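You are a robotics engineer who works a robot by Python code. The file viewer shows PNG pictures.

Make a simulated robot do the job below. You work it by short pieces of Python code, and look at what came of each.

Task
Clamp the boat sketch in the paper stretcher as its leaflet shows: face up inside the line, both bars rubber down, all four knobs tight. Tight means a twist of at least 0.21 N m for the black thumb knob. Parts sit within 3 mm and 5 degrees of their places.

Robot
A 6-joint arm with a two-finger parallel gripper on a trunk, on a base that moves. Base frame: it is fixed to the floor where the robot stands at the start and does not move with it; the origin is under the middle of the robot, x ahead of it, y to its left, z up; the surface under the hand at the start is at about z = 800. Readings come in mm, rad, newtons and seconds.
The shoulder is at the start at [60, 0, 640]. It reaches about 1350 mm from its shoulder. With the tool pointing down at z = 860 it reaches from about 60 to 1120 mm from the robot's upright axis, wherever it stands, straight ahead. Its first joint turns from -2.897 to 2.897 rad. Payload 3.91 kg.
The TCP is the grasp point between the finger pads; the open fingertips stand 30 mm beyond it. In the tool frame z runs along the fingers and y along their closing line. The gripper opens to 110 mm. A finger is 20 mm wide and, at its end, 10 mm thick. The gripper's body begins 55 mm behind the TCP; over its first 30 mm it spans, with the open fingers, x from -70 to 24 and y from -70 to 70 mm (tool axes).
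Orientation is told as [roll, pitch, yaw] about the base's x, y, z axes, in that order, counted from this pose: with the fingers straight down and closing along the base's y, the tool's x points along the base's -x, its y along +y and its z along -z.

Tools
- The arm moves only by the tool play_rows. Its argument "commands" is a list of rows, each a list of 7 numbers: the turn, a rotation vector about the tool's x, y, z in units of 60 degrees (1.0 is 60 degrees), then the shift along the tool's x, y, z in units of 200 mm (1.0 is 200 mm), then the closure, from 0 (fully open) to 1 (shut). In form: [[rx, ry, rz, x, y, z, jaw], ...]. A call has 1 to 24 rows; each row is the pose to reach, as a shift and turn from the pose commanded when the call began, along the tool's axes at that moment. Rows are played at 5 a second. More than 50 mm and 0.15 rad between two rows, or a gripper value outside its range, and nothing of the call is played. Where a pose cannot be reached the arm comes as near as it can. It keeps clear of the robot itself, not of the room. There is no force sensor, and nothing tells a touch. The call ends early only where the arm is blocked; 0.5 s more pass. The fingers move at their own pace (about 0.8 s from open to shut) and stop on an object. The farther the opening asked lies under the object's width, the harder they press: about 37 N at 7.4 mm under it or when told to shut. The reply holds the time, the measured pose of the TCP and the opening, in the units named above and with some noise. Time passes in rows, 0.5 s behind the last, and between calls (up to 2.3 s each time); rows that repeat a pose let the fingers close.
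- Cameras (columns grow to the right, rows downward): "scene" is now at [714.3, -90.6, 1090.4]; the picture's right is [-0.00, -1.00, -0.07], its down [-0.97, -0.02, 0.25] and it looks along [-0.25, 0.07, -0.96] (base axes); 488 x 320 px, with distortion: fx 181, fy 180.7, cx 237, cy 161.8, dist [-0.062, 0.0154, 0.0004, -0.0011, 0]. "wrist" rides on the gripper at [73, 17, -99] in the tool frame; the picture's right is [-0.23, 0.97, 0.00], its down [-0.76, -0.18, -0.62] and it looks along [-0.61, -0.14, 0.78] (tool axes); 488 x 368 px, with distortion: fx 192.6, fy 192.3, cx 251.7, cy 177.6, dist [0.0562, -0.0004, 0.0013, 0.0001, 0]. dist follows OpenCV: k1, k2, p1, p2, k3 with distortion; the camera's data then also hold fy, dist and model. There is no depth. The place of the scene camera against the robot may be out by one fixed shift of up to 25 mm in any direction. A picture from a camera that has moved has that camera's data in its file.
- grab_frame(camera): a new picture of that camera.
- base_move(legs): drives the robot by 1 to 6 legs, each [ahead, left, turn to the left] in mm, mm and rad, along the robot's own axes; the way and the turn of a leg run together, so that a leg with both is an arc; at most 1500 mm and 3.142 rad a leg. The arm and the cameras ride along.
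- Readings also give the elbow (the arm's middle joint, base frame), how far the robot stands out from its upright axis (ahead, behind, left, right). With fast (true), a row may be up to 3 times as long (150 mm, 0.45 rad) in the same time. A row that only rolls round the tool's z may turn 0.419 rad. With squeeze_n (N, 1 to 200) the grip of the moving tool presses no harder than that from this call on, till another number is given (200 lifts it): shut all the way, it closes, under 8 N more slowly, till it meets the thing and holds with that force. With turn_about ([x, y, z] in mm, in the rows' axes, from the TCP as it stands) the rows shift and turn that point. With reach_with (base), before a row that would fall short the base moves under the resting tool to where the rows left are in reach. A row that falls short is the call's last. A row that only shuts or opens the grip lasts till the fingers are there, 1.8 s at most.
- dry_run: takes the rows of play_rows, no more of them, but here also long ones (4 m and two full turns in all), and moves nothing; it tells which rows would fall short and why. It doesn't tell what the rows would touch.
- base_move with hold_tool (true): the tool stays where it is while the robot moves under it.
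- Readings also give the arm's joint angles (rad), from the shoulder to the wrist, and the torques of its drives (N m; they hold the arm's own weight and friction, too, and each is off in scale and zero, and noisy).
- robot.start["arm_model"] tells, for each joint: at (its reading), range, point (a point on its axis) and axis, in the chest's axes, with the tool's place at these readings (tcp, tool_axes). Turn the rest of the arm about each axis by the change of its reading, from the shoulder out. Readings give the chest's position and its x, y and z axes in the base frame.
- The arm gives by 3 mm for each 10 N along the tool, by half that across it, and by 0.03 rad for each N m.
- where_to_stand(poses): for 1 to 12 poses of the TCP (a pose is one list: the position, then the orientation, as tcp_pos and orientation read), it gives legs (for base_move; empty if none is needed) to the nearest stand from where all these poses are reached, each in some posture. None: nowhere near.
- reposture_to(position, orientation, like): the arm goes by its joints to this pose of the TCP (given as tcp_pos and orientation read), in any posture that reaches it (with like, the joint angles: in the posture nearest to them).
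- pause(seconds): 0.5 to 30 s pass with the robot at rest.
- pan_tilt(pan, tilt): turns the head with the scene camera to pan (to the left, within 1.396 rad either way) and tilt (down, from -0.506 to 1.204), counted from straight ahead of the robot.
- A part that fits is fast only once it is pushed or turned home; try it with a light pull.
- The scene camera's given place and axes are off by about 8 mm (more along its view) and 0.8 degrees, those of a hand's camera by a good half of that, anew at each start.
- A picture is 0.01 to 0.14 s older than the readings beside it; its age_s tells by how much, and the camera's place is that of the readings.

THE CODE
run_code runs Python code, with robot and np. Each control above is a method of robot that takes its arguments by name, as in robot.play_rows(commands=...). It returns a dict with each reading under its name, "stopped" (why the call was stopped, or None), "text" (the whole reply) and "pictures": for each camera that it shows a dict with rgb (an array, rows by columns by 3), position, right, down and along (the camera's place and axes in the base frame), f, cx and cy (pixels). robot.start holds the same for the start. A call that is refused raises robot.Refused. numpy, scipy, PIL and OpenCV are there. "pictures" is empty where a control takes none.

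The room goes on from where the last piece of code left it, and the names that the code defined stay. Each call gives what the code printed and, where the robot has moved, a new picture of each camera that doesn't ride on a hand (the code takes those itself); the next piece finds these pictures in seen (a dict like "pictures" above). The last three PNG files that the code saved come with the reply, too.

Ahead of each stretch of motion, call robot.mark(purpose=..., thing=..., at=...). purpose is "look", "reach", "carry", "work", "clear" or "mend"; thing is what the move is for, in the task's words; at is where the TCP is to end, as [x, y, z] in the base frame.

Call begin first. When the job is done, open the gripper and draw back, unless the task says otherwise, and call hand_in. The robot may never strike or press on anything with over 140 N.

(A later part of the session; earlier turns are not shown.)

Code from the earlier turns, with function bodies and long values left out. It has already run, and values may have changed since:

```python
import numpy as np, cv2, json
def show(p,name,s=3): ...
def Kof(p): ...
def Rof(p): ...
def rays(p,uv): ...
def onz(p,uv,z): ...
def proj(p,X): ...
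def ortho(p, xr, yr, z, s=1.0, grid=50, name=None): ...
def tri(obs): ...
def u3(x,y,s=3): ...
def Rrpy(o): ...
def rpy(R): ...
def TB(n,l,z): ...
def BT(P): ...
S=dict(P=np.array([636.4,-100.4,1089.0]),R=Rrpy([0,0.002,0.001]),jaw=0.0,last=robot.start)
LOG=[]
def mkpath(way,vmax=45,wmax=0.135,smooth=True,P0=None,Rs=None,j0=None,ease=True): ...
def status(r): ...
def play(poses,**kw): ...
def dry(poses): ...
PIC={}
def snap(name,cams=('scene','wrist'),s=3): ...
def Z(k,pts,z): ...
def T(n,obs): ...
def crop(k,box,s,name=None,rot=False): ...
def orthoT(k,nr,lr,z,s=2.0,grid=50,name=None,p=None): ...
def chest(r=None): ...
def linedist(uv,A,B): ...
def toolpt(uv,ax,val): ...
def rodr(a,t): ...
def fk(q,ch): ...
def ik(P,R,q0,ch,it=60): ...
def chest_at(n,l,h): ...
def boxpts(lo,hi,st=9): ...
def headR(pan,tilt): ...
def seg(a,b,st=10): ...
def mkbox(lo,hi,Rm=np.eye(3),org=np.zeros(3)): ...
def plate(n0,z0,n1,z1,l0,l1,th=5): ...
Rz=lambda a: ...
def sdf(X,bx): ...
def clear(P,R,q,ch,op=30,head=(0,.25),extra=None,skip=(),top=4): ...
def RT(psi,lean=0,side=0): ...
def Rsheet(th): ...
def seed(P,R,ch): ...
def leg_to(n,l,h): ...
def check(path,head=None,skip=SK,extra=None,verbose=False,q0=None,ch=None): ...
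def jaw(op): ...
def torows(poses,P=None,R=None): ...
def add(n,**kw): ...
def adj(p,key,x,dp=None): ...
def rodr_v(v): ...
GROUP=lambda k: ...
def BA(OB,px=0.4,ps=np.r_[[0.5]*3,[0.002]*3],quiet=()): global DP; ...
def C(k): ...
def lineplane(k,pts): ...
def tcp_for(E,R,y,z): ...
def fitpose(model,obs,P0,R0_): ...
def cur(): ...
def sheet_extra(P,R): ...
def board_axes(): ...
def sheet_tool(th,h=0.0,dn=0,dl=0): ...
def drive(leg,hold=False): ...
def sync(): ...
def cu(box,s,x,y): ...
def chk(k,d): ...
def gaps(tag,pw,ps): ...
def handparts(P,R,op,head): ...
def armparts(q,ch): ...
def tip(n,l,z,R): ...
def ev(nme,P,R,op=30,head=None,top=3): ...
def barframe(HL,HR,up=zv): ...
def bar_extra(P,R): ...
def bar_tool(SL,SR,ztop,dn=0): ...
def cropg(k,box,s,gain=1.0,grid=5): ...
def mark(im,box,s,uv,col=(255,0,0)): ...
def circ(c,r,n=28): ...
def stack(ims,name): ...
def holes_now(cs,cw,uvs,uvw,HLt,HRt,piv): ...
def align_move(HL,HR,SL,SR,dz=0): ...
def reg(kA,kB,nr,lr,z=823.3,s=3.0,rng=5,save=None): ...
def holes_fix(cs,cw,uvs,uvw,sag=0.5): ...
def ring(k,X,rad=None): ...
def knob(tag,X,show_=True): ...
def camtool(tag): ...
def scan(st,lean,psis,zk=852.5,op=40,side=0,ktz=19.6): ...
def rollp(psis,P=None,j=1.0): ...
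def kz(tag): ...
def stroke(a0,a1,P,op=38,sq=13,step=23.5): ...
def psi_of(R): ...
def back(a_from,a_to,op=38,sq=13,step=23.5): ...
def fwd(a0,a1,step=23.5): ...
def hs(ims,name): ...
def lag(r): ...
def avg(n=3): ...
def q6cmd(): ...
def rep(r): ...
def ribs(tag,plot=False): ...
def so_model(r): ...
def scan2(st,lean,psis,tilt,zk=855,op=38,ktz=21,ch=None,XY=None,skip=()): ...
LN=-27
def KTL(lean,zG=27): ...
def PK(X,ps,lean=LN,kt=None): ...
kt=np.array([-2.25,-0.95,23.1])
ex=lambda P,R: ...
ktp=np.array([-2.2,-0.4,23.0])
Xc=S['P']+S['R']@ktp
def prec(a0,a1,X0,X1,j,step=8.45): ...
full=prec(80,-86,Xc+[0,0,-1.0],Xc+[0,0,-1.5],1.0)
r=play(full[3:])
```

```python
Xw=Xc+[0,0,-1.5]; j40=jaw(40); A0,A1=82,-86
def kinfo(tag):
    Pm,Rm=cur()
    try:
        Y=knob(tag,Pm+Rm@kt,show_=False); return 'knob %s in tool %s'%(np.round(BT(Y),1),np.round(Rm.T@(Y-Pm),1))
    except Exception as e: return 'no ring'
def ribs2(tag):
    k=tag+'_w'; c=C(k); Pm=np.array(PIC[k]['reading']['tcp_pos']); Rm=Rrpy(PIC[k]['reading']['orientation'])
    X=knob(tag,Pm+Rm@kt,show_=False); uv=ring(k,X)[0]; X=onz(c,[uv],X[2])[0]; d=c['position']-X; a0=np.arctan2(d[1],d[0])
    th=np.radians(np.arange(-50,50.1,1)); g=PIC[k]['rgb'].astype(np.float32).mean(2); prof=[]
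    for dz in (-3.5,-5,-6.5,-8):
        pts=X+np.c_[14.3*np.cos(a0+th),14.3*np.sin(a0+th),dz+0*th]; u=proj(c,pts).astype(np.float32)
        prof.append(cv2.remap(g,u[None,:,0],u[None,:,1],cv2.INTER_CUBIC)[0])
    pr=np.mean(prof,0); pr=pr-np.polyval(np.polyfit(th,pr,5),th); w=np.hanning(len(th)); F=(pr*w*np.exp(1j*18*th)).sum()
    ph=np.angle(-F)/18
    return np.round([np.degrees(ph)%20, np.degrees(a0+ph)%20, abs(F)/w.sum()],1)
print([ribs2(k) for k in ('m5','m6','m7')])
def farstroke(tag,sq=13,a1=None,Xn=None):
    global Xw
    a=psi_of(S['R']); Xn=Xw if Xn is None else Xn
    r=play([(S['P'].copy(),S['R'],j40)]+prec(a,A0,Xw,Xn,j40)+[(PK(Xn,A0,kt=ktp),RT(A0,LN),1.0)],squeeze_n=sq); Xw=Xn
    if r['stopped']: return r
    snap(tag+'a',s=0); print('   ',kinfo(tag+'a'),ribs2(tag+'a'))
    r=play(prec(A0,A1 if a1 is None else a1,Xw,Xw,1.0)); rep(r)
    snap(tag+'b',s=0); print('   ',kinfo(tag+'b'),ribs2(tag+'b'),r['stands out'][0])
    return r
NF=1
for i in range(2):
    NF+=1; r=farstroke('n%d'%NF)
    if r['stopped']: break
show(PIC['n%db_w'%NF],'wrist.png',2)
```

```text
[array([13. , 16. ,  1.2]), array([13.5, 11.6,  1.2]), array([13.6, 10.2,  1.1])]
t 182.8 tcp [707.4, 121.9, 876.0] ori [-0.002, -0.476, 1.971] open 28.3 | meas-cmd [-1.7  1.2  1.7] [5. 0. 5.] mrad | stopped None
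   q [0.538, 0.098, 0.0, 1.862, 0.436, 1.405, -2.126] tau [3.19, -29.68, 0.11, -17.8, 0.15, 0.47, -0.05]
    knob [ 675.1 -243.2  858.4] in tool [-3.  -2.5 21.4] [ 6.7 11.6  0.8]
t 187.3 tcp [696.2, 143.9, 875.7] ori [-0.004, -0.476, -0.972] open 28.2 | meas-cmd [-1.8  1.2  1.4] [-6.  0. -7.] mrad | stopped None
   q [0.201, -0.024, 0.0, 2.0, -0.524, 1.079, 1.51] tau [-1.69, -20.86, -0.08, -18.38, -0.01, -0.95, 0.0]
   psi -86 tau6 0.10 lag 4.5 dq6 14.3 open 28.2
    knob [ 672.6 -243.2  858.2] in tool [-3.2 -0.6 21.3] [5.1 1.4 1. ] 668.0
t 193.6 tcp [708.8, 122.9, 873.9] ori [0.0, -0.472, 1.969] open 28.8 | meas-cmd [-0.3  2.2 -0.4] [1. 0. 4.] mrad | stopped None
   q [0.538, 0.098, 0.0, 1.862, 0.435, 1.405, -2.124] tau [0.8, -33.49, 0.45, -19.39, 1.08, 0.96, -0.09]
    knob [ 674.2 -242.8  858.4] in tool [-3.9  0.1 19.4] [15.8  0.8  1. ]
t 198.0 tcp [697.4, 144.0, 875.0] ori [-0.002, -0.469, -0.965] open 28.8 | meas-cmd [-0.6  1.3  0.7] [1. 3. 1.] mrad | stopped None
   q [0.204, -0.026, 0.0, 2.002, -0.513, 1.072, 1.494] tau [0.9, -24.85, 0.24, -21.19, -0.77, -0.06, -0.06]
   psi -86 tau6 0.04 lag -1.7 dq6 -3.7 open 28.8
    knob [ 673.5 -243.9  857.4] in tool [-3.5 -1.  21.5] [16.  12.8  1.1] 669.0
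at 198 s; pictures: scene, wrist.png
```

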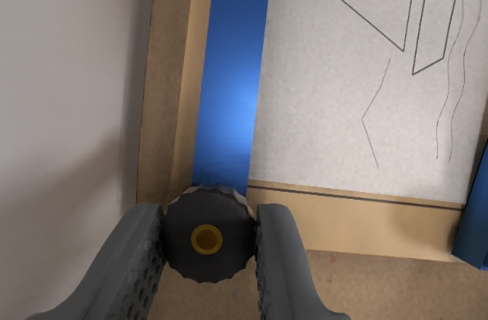

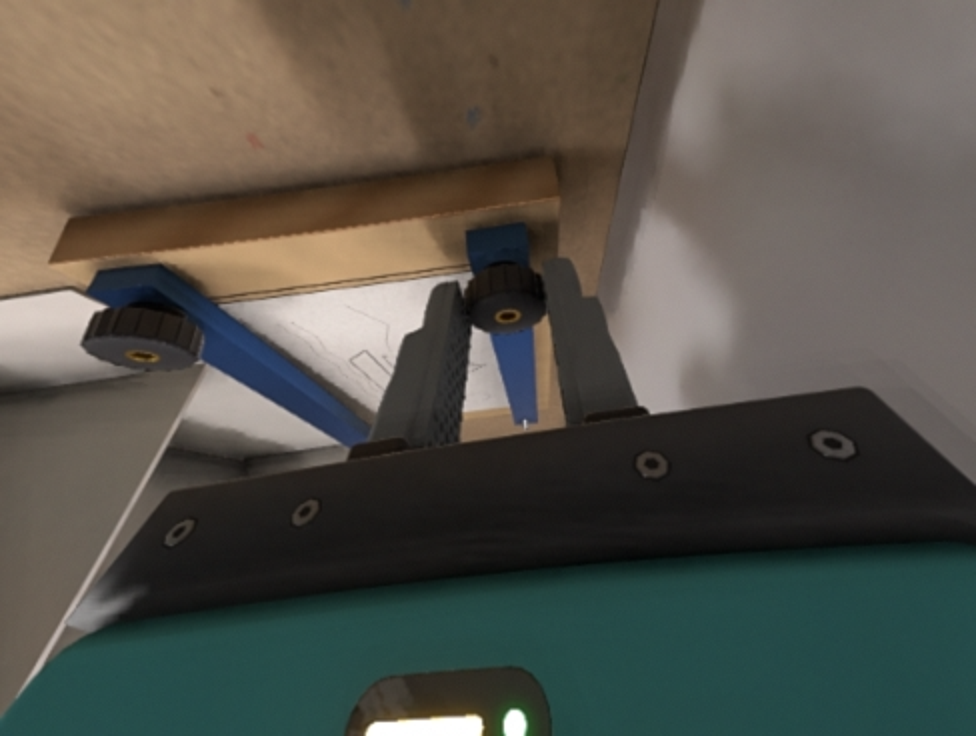

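```python
def slip(tag):
    a,b=ribs2(tag+'a')[0],ribs2(tag+'b')[0]; return (b-a+10)%20-10
for i in range(5):
    NF+=1; r=farstroke('n%d'%NF)
    if r['stopped']: break
    s=slip('n%d'%NF); print('== stroke',NF,'slip',round(s,1))
    if abs(s)>3.5 or r['joint torques'][-1]>0.15: break
show(PIC['n%db_w'%NF],'wrist.png',2)
hs([cropg('n%db_w'%k,(225,105,280,170),7,1.8) for k in range(max(2,NF-3),NF+1)],'c.png')
```

```text
t 204.5 tcp [708.5, 122.5, 875.6] ori [-0.004, -0.477, 1.969] open 28.4 | meas-cmd [-0.6  1.8  1.3] [ 7. -1.  2.] mrad | stopped None
   q [0.538, 0.098, 0.0, 1.862, 0.436, 1.405, -2.126] tau [1.02, -32.48, -0.18, -19.02, 1.15, 0.91, -0.05]
    knob [ 674.7 -243.5  858.5] in tool [-2.8 -0.8 20.6] [ 8.3 13.2  1. ]
t 208.9 tcp [696.3, 143.1, 875.9] ori [-0.005, -0.471, -0.968] open 28.4 | meas-cmd [-1.7  0.4  1.6] [-2.  4. -3.] mrad | stopped None
   q [0.204, -0.026, 0.0, 2.002, -0.517, 1.075, 1.499] tau [-0.3, -23.26, -0.27, -18.94, -0.31, -0.16, -0.04]
   psi -86 tau6 0.06 lag 1.0 dq6 1.6 open 28.4
    knob [ 672.2 -243.9  858.4] in tool [-3.3 -0.8 21.3] [11.6  8.1  1.3] 668.0
== stroke 4 slip 3.3
t 215.4 tcp [707.5, 122.3, 875.0] ori [-0.002, -0.475, 1.965] open 28.7 | meas-cmd [-1.6  1.6  0.7] [ 4. -0. -1.] mrad | stopped None
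   q [0.538, 0.098, 0.0, 1.864, 0.436, 1.405, -2.122] tau [0.7, -33.03, -0.07, -19.14, 0.96, 0.91, -0.04]
    knob [ 673.6 -242.5  858.8] in tool [-3.8 -0.6 20.1] [4.7 9.6 1. ]
t 219.9 tcp [697.1, 144.4, 875.4] ori [0.001, -0.467, -0.97] open 28.7 | meas-cmd [-0.9  1.7  1.1] [ 4.  2. -3.] mrad | stopped None
   q [0.202, -0.024, 0.0, 2.0, -0.513, 1.075, 1.499] tau [0.0, -27.3, -0.02, -22.6, -0.87, -0.09, -0.18]
   psi -86 tau6 -0.08 lag 2.8 dq6 2.5 open 28.7
    knob [ 674.1 -243.6  857.1] in tool [-3.4 -0.3 22.2] [3.6 0.2 1. ] 669.0
== stroke 5 slip -1.1
t 226.5 tcp [708.1, 122.0, 876.5] ori [-0.002, -0.477, 1.966] open 28.5 | meas-cmd [-1.   1.3  2.2] [ 6.  1. -0.] mrad | stopped None
   q [0.538, 0.098, 0.0, 1.862, 0.438, 1.405, -2.122] tau [1.47, -28.88, 0.54, -16.25, 0.51, 0.67, -0.16]
    knob [ 674.7 -243.1  856. ] in tool [-1.8 -1.3 24. ] [16.5  1.1  1.1]
t 231.3 tcp [695.3, 145.4, 875.5] ori [-0.004, -0.475, -0.969] open 28.0 | meas-cmd [-2.7  2.7  1.2] [-5.  1. -4.] mrad | stopped None
   q [0.201, -0.023, 0.0, 2.0, -0.52, 1.077, 1.504] tau [-1.06, -23.64, 0.31, -18.22, -0.21, -0.23, -0.24]
   psi -86 tau6 -0.14 lag 1.9 dq6 6.0 open 28.0
    knob [ 672.6 -243.1  856. ] in tool [-3.8 -0.7 23.8] [ 1.4 17.8  1.3] 669.0
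== stroke 6 slip 4.9
at 231 s; pictures: scene, wrist.png, c.png
```

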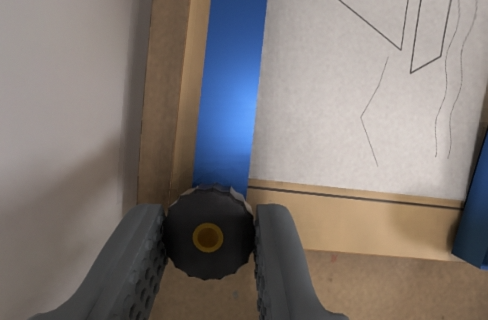

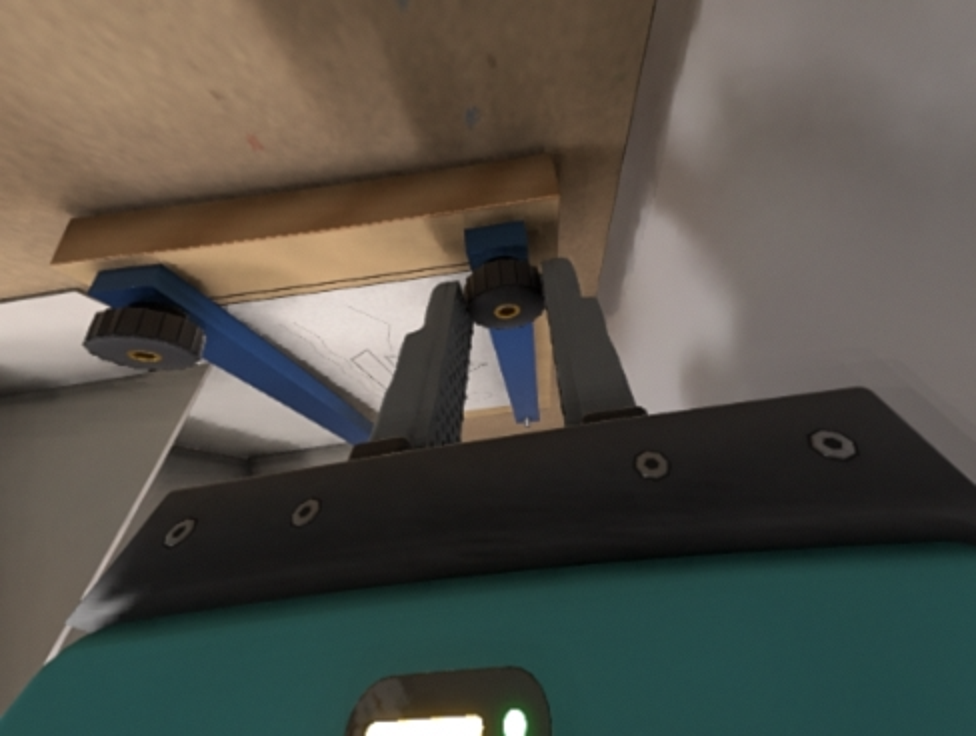

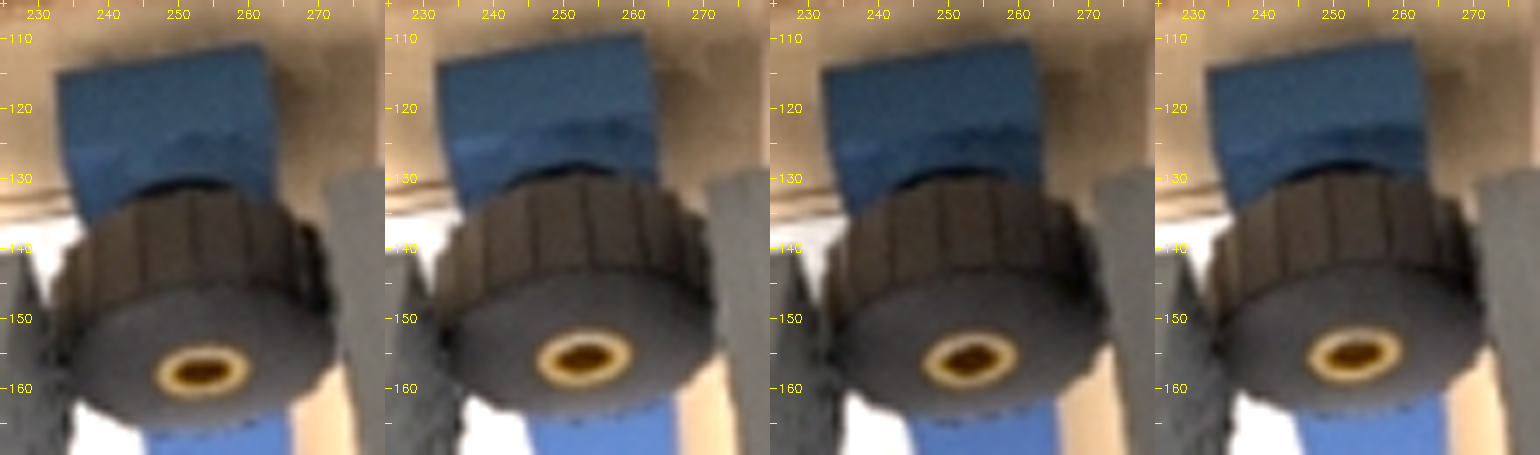

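```python
def wturn(tag):
    a,b=ribs2(tag+'a')[1],ribs2(tag+'b')[1]; return (b-a+10)%20-10
for i in range(3):
    NF+=1; r=farstroke('n%d'%NF)
    if r['stopped']: break
    s=slip('n%d'%NF); print('== stroke',NF,'slip',round(s,1),'world',round(wturn('n%d'%NF),1))
    if abs(wturn('n%d'%NF))<2 or r['joint torques'][-1]>0.12: break
show(PIC['n%db_w'%NF],'wrist.png',2)
hs([cropg('n%db_w'%k,(225,105,280,170),7,1.8) for k in range(max(2,NF-3),NF+1)],'c.png')
```

```text
t 237.3 tcp [708.4, 122.4, 875.2] ori [0.0, -0.476, 1.967] open 29.2 | meas-cmd [-0.7  1.7  0.9] [4. 2. 2.] mrad | stopped None
   q [0.538, 0.099, 0.0, 1.862, 0.436, 1.407, -2.124] tau [3.1, -32.07, -0.14, -19.17, 0.46, 0.69, -0.03]
    knob [ 674.5 -242.6  857.8] in tool [-3.5 -0.7 21.4] [14.7 19.6  1.2]
t 241.8 tcp [696.4, 144.7, 875.5] ori [0.002, -0.469, -0.973] open 29.2 | meas-cmd [-1.6  2.   1.2] [ 3. -0. -5.] mrad | stopped None
   q [0.204, -0.026, 0.0, 2.002, -0.513, 1.072, 1.499] tau [-0.38, -25.0, 0.28, -20.16, -0.67, -0.2, 0.0]
   psi -86 tau6 0.10 lag 5.4 dq6 2.7 open 29.2
    knob [ 673.1 -242.8  854.9] in tool [-2.1 -0.8 24.2] [12.8  9.4  1.1] 668.0
== stroke 7 slip -1.9 world 9.8
t 247.9 tcp [707.8, 122.3, 874.2] ori [0.002, -0.477, 1.968] open 29.0 | meas-cmd [-1.3  1.6 -0.1] [5. 4. 4.] mrad | stopped None
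   q [0.538, 0.099, 0.0, 1.862, 0.436, 1.407, -2.124] tau [0.75, -30.56, 0.16, -20.69, 0.85, 0.49, 0.0]
    knob [ 674.3 -242.9  856.4] in tool [-2.9 -1.2 21.5] [4.9 9.9 1. ]
t 252.4 tcp [696.0, 144.7, 875.4] ori [-0.001, -0.469, -0.966] open 28.1 | meas-cmd [-2.   2.   1.1] [1. 2. 0.] mrad | stopped None
   q [0.202, -0.026, 0.0, 2.004, -0.515, 1.072, 1.497] tau [0.07, -25.65, 0.35, -20.59, -0.67, -0.21, -0.09]
   psi -86 tau6 0.01 lag -0.8 dq6 0.9 open 28.1
    knob [ 672.7 -243.2  854.7] in tool [-2.6 -1.  24.6] [11.1  7.9  1.2] 668.0
== stroke 8 slip 6.2 world -2.0
t 258.4 tcp [707.7, 121.5, 874.8] ori [-0.003, -0.473, 1.971] open 28.8 | meas-cmd [-1.4  0.8  0.5] [ 3. -2.  4.] mrad | stopped None
   q [0.539, 0.096, 0.0, 1.862, 0.436, 1.405, -2.128] tau [0.7, -30.09, 0.0, -17.62, 0.6, 0.89, -0.01]
    knob [ 674.  -243.   855.3] in tool [-2.6 -1.2 23.2] [3.3 8.3 0.9]
t 262.9 tcp [695.7, 144.5, 875.2] ori [-0.004, -0.476, -0.967] open 28.8 | meas-cmd [-2.3  1.8  0.9] [-6.  0. -2.] mrad | stopped None
   q [0.201, -0.026, 0.0, 2.004, -0.52, 1.077, 1.503] tau [1.32, -23.08, 0.4, -19.7, -0.67, -0.3, 0.01]
   psi -86 tau6 0.11 lag 0.1 dq6 4.9 open 28.8
    knob [ 671.8 -242.6  854.7] in tool [-2.  -1.4 24.1] [4.1 0.6 1. ] 668.0
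== stroke 9 slip 0.8 world -7.7
at 263 s; pictures: scene, wrist.png, c.png
```

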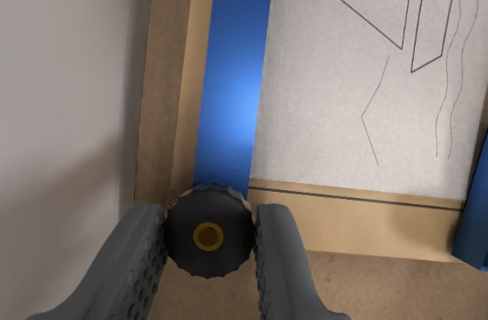

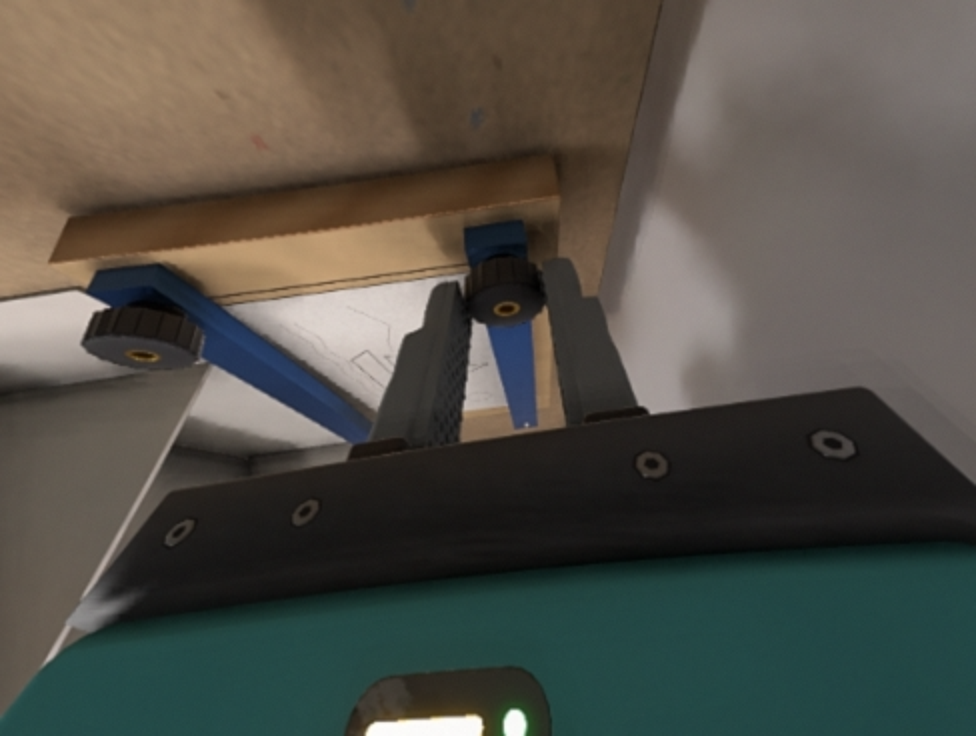

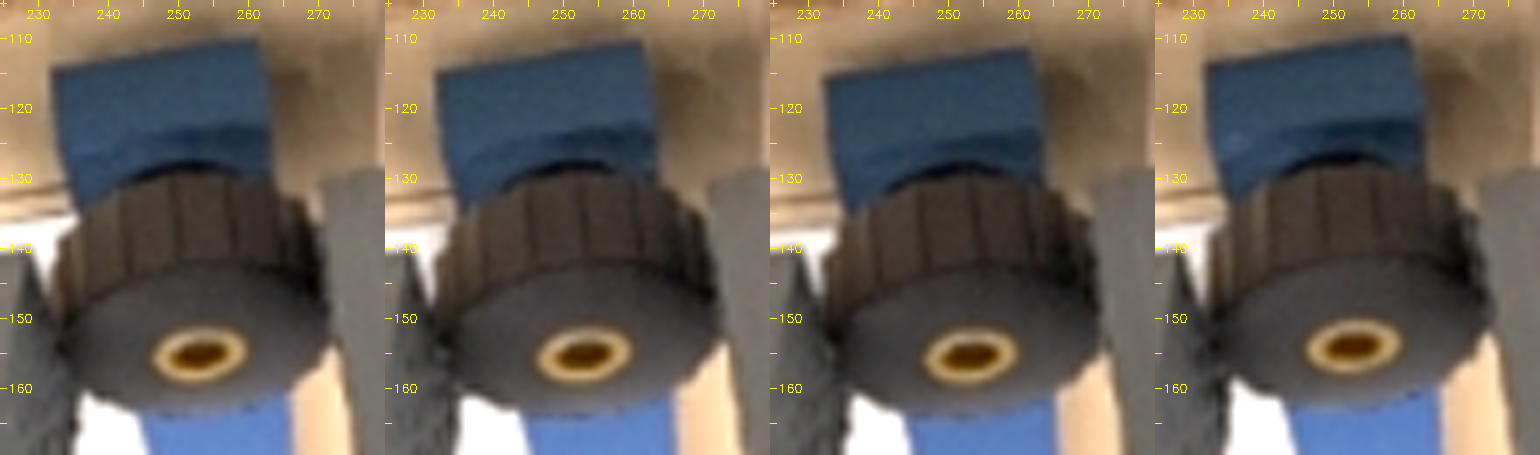

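```python
NF+=1; r=farstroke('n%d'%NF,sq=20,a1=32); print('slip',slip('n%d'%NF),'world',wturn('n%d'%NF))
hs([cropg('n%d%s_w'%(NF,k),(225,105,280,170),9,2.0) for k in 'ab'],'c.png')
```

```text
t 268.9 tcp [707.2, 122.7, 875.4] ori [0.001, -0.473, 1.965] open 28.3 | meas-cmd [-1.9  2.   1.1] [1. 1. 0.] mrad | stopped None
   q [0.538, 0.096, 0.0, 1.864, 0.436, 1.405, -2.121] tau [-0.03, -30.42, -0.09, -19.28, 0.93, 0.45, -0.01]
    knob [ 673.9 -242.5  855.2] in tool [-1.6 -1.1 23.5] [16.8  1.6  1.1]
t 270.6 tcp [698.8, 123.0, 875.1] ori [-0.001, -0.476, 1.092] open 28.1 | meas-cmd [0.2 1.5 0.8] [ 4. -3. -1.] mrad | stopped None
   q [0.536, -0.047, 0.0, 2.026, 0.513, 1.004, -1.368] tau [2.08, -23.35, 0.2, -16.92, 0.01, 0.94, -0.03]
   psi 32 tau6 0.07 lag 0.5 dq6 0.9 open 28.1
    knob [ 674.9 -243.4  854.6] in tool [-1.8 -0.2 24. ] [ 1.5 16.3  1.1] 669.0
slip 4.699999999999999 world -5.299999999999997
at 271 s; pictures: scene, c.png
```

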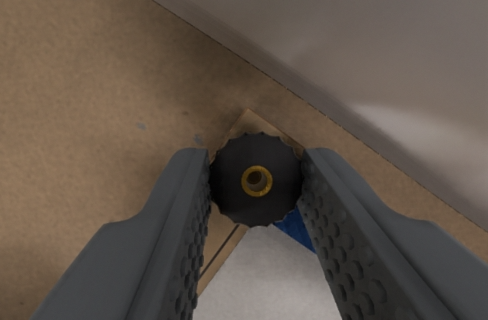

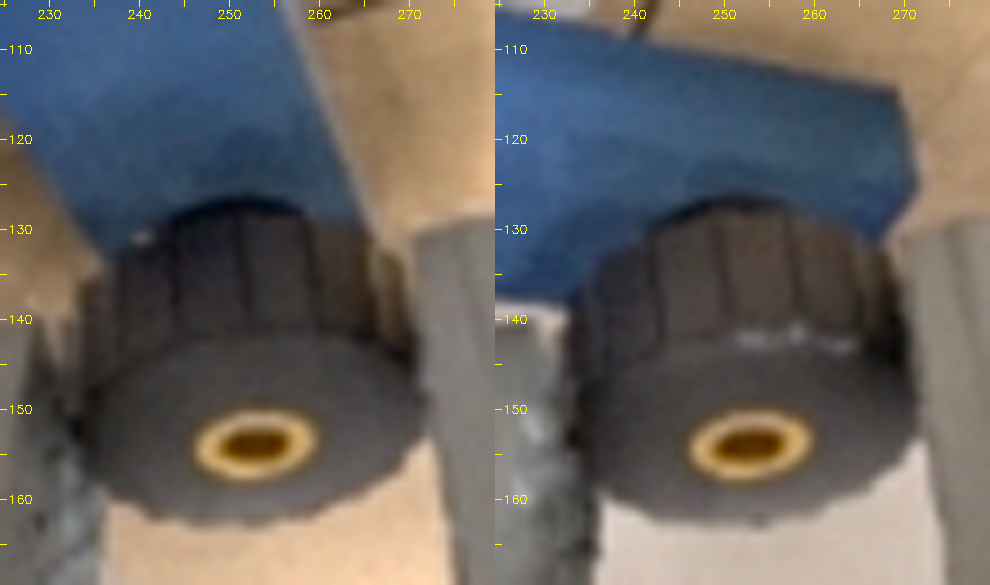

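```python
prev=ribs2('n%db'%NF); a=32; cnt=0
for a1 in (-18,-52,-86):
    r=play(prec(a,a1,Xw,Xw,1.0)); rep(r); cnt+=1; tg='n%dc%d'%(NF,cnt); snap(tg,s=0); rb=ribs2(tg)
    dw=(rb[1]-prev[1]+10)%20-10; dh=(rb[0]-prev[0]+10)%20-10; print('   ',kinfo(tg),rb,'world',round(dw,1),'slip',round(dh,1)); prev=rb; a=a1
    if abs(dw)<2 or r['joint torques'][-1]>0.12: break
show(PIC[tg+'_w'],'wrist.png',2)
```

```text
t 272.5 tcp [691.9, 132.5, 875.5] ori [-0.002, -0.477, 0.223] open 28.3 | meas-cmd [-0.6  2.5  1.2] [-0. -6.  2.] mrad | stopped None
   q [0.393, -0.134, 0.0, 2.114, 0.079, 0.688, -0.159] tau [1.93, -19.89, 0.04, -21.01, -0.18, -0.79, -0.05]
   psi -18 tau6 0.05 lag -2.7 dq6 1.0 open 28.3
    knob [ 675.  -243.2  855.9] in tool [-2.5 -1.1 23.3] [0.2 5.1 1.2] world 8.8 slip -1.3
t 274.1 tcp [693.4, 137.9, 874.2] ori [-0.001, -0.477, -0.373] open 28.3 | meas-cmd [ 0.1  0.7 -0.1] [-3. -5.  0.] mrad | stopped None
   q [0.272, -0.108, 0.0, 2.089, -0.374, 0.792, 0.817] tau [0.56, -20.45, -0.15, -21.5, -0.26, -0.59, 0.12]
   psi -52 tau6 0.22 lag -0.4 dq6 1.7 open 28.3
    knob [ 673.8 -243.7  854.5] in tool [-1.2 -0.5 22.8] [20.  11.   1.2] world 5.9 slip -0.2
t 275.5 tcp [695.8, 144.2, 874.0] ori [0.0, -0.474, -0.967] open 28.3 | meas-cmd [-2.2  1.5 -0.3] [-2. -2. -0.] mrad | stopped None
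   q [0.202, -0.024, 0.0, 2.004, -0.518, 1.07, 1.501] tau [-0.91, -23.24, 0.05, -19.51, -0.38, -0.54, -0.18]
   psi -86 tau6 -0.08 lag 0.1 dq6 2.5 open 28.3
    knob [ 673.6 -243.3  854.8] in tool [-3.1  0.4 23.1] [ 0.6 17.4  1.1] world 6.4 slip 0.6
at 275 s; pictures: scene, wrist.png
```

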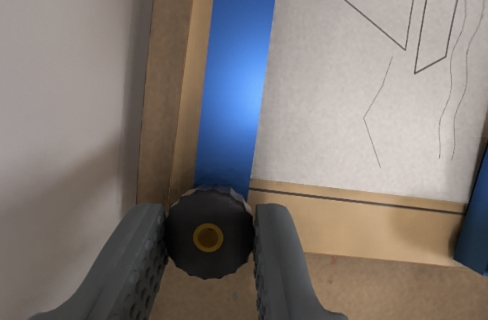

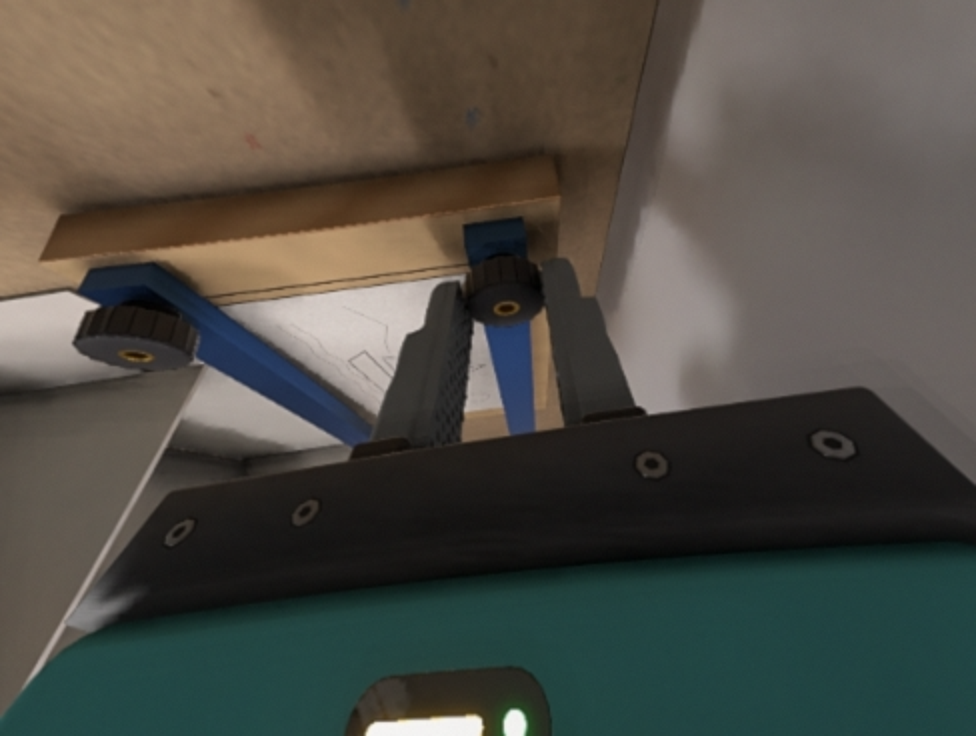

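```python
ks=['m7','n6b','n8b','n9b',tg]
hs([cropg(k+'_w',(228,100,288,225),6,1.8) for k in ks],'c.png')
hs([cropg(k+'_w',(30,120,200,235),5,1.6) for k in ('m7',tg)],'d.png')
show(PIC['m0_s'],'e.png',3)
```

```text
at 275 s; pictures: c.png, d.png, e.png
```

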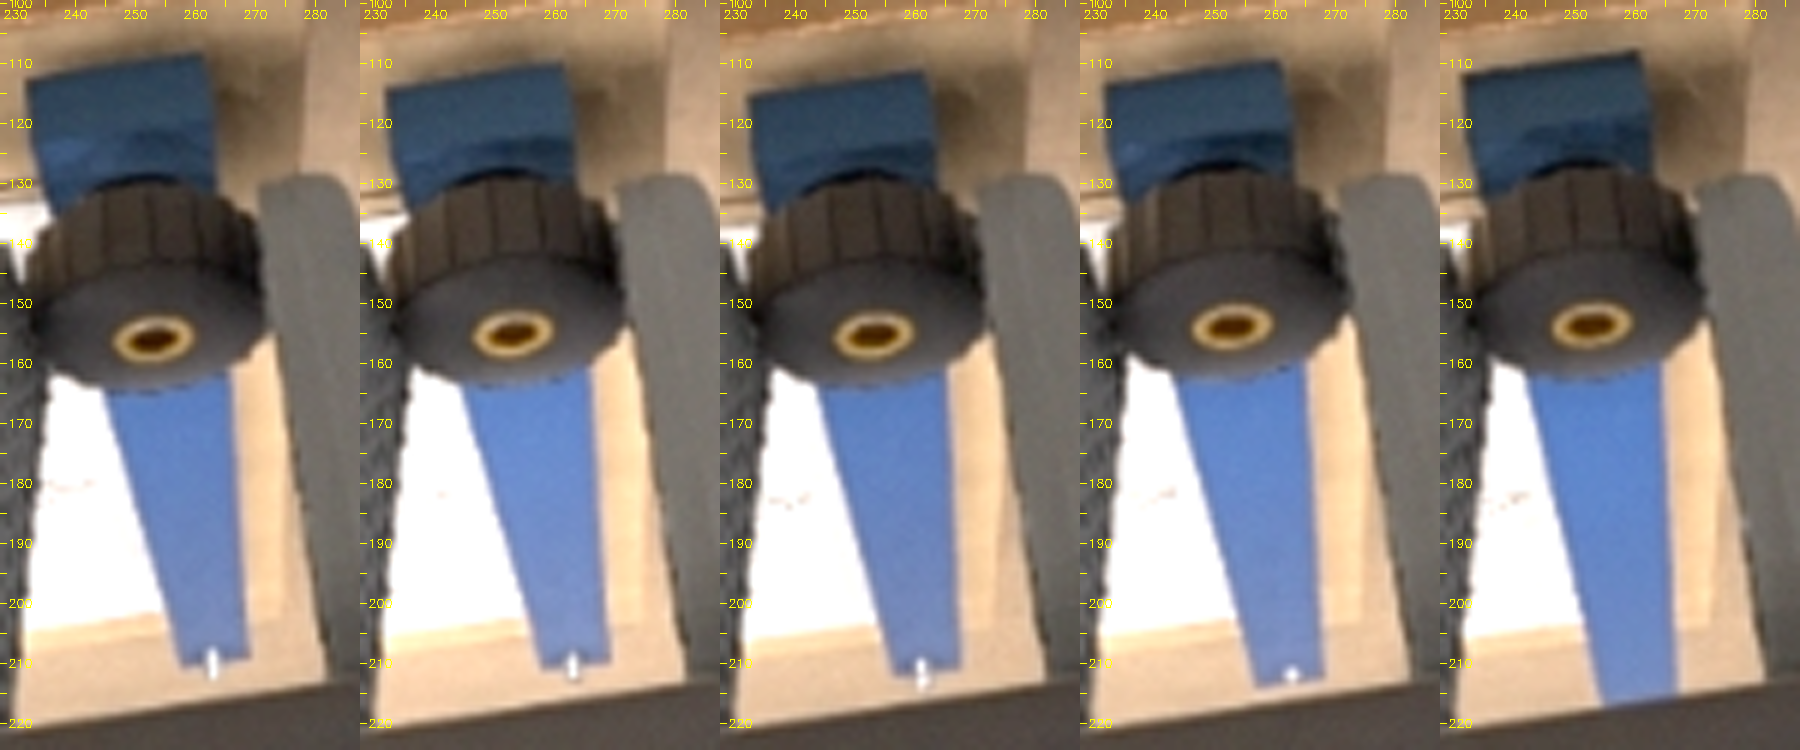

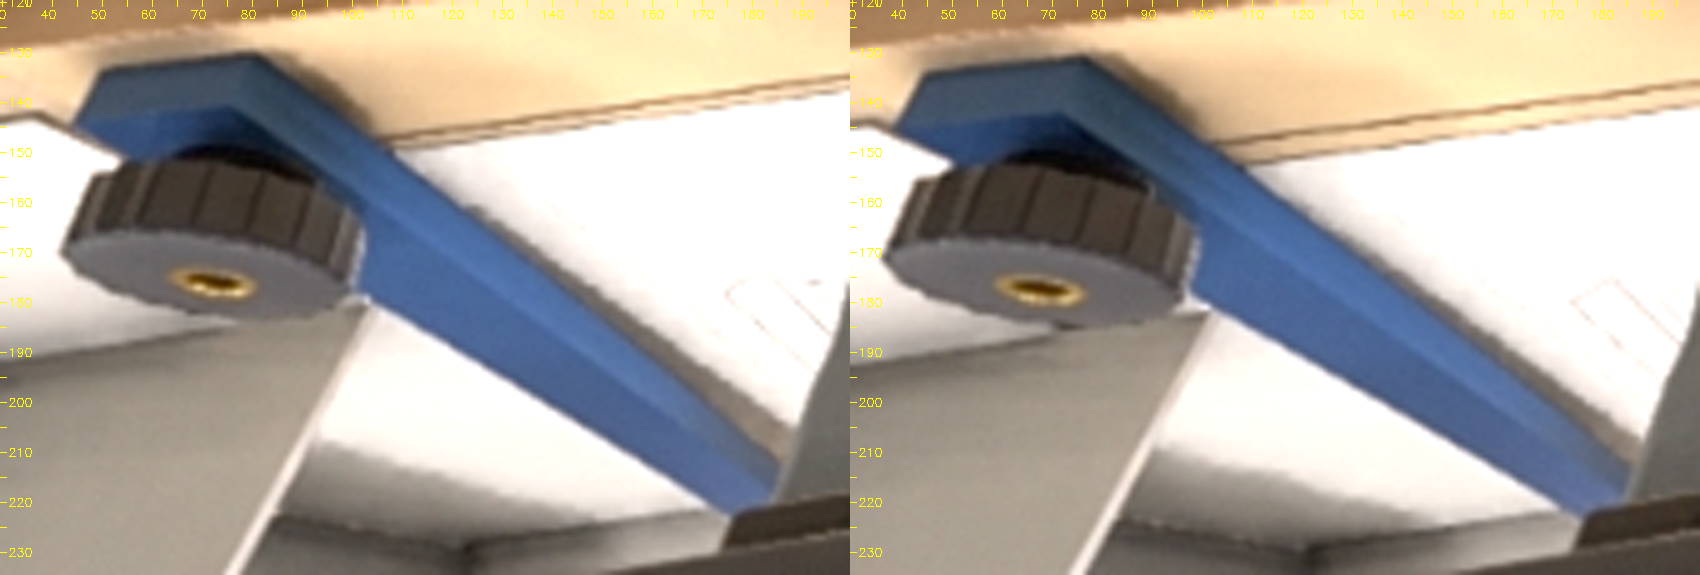

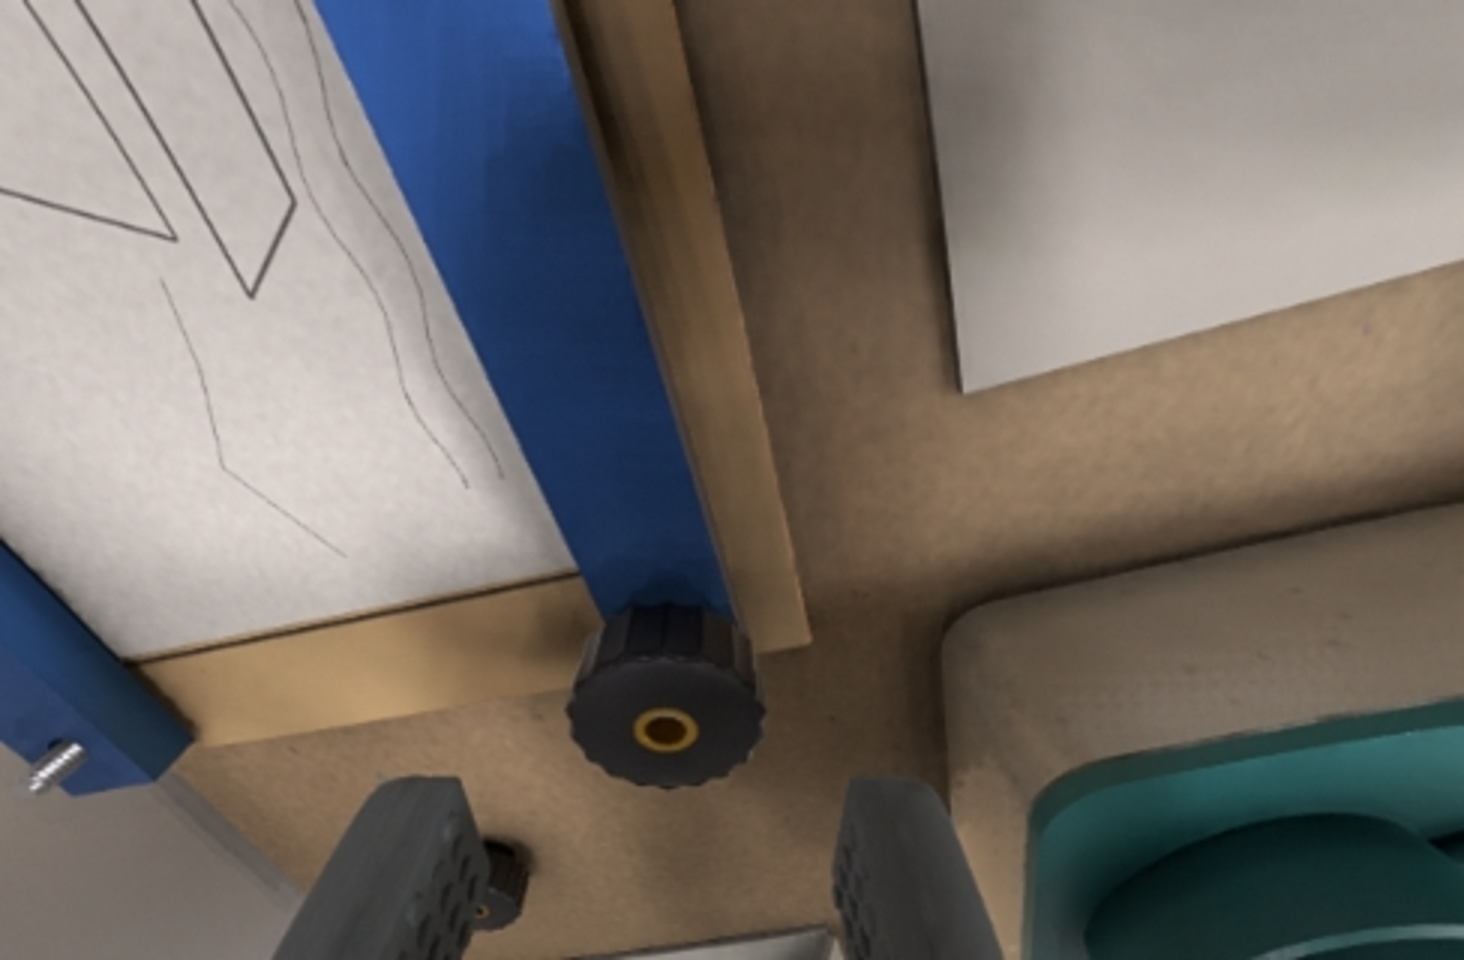

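```python
print([k for k in PIC if k[0] in 'mn' or k[:2] in('kL','kM','kN','kO','kP','kQ')])
show(PIC['kN-154_w'],'c.png',3); show(PIC['kM_w'],'d.png',3); show(PIC['n10c1_w'],'e.png',3)
```

```text
['kL4_s', 'kL4_w', 'kL5_s', 'kL5_w', 'kL6_s', 'kL6_w', 'kL7_s', 'kL7_w', 'kM_s', 'kM_w', 'kN-67_s', 'kN-67_w', 'kN-154_s', 'kN-154_w', 'kO_s', 'kO_w', 'kP_s', 'kP_w', 'kQ0_s', 'kQ0_w', 'kQ1_s', 'kQ1_w', 'm0_s', 'm0_w', 'm1_s', 'm1_w', 'm2_s', 'm2_w', 'm3_s', 'm3_w', 'm4_s', 'm4_w', 'm5_s', 'm5_w', 'm6_s', 'm6_w', 'm7_s', 'm7_w', 'n2a_s', 'n2a_w', 'n2b_s', 'n2b_w', 'n3a_s', 'n3a_w', 'n3b_s', 'n3b_w', 'n4a_s', 'n4a_w', 'n4b_s', 'n4b_w', 'n5a_s', 'n5a_w', 'n5b_s', 'n5b_w', 'n6a_s', 'n6a_w', 'n6b_s', 'n6b_w', 'n7a_s', 'n7a_w', 'n7b_s', 'n7b_w', 'n8a_s', 'n8a_w', 'n8b_s', 'n8b_w', 'n9a_s', 'n9a_w', 'n9b_s', 'n9b_w', 'n10a_s', 'n10a_w', 'n10b_s', 'n10b_w', 'n10c1_s', 'n10c1_w', 'n10c2_s', 'n10c2_w', 'n10c3_s', 'n10c3_w']
at 275 s; pictures: c.png, d.png, e.png
```

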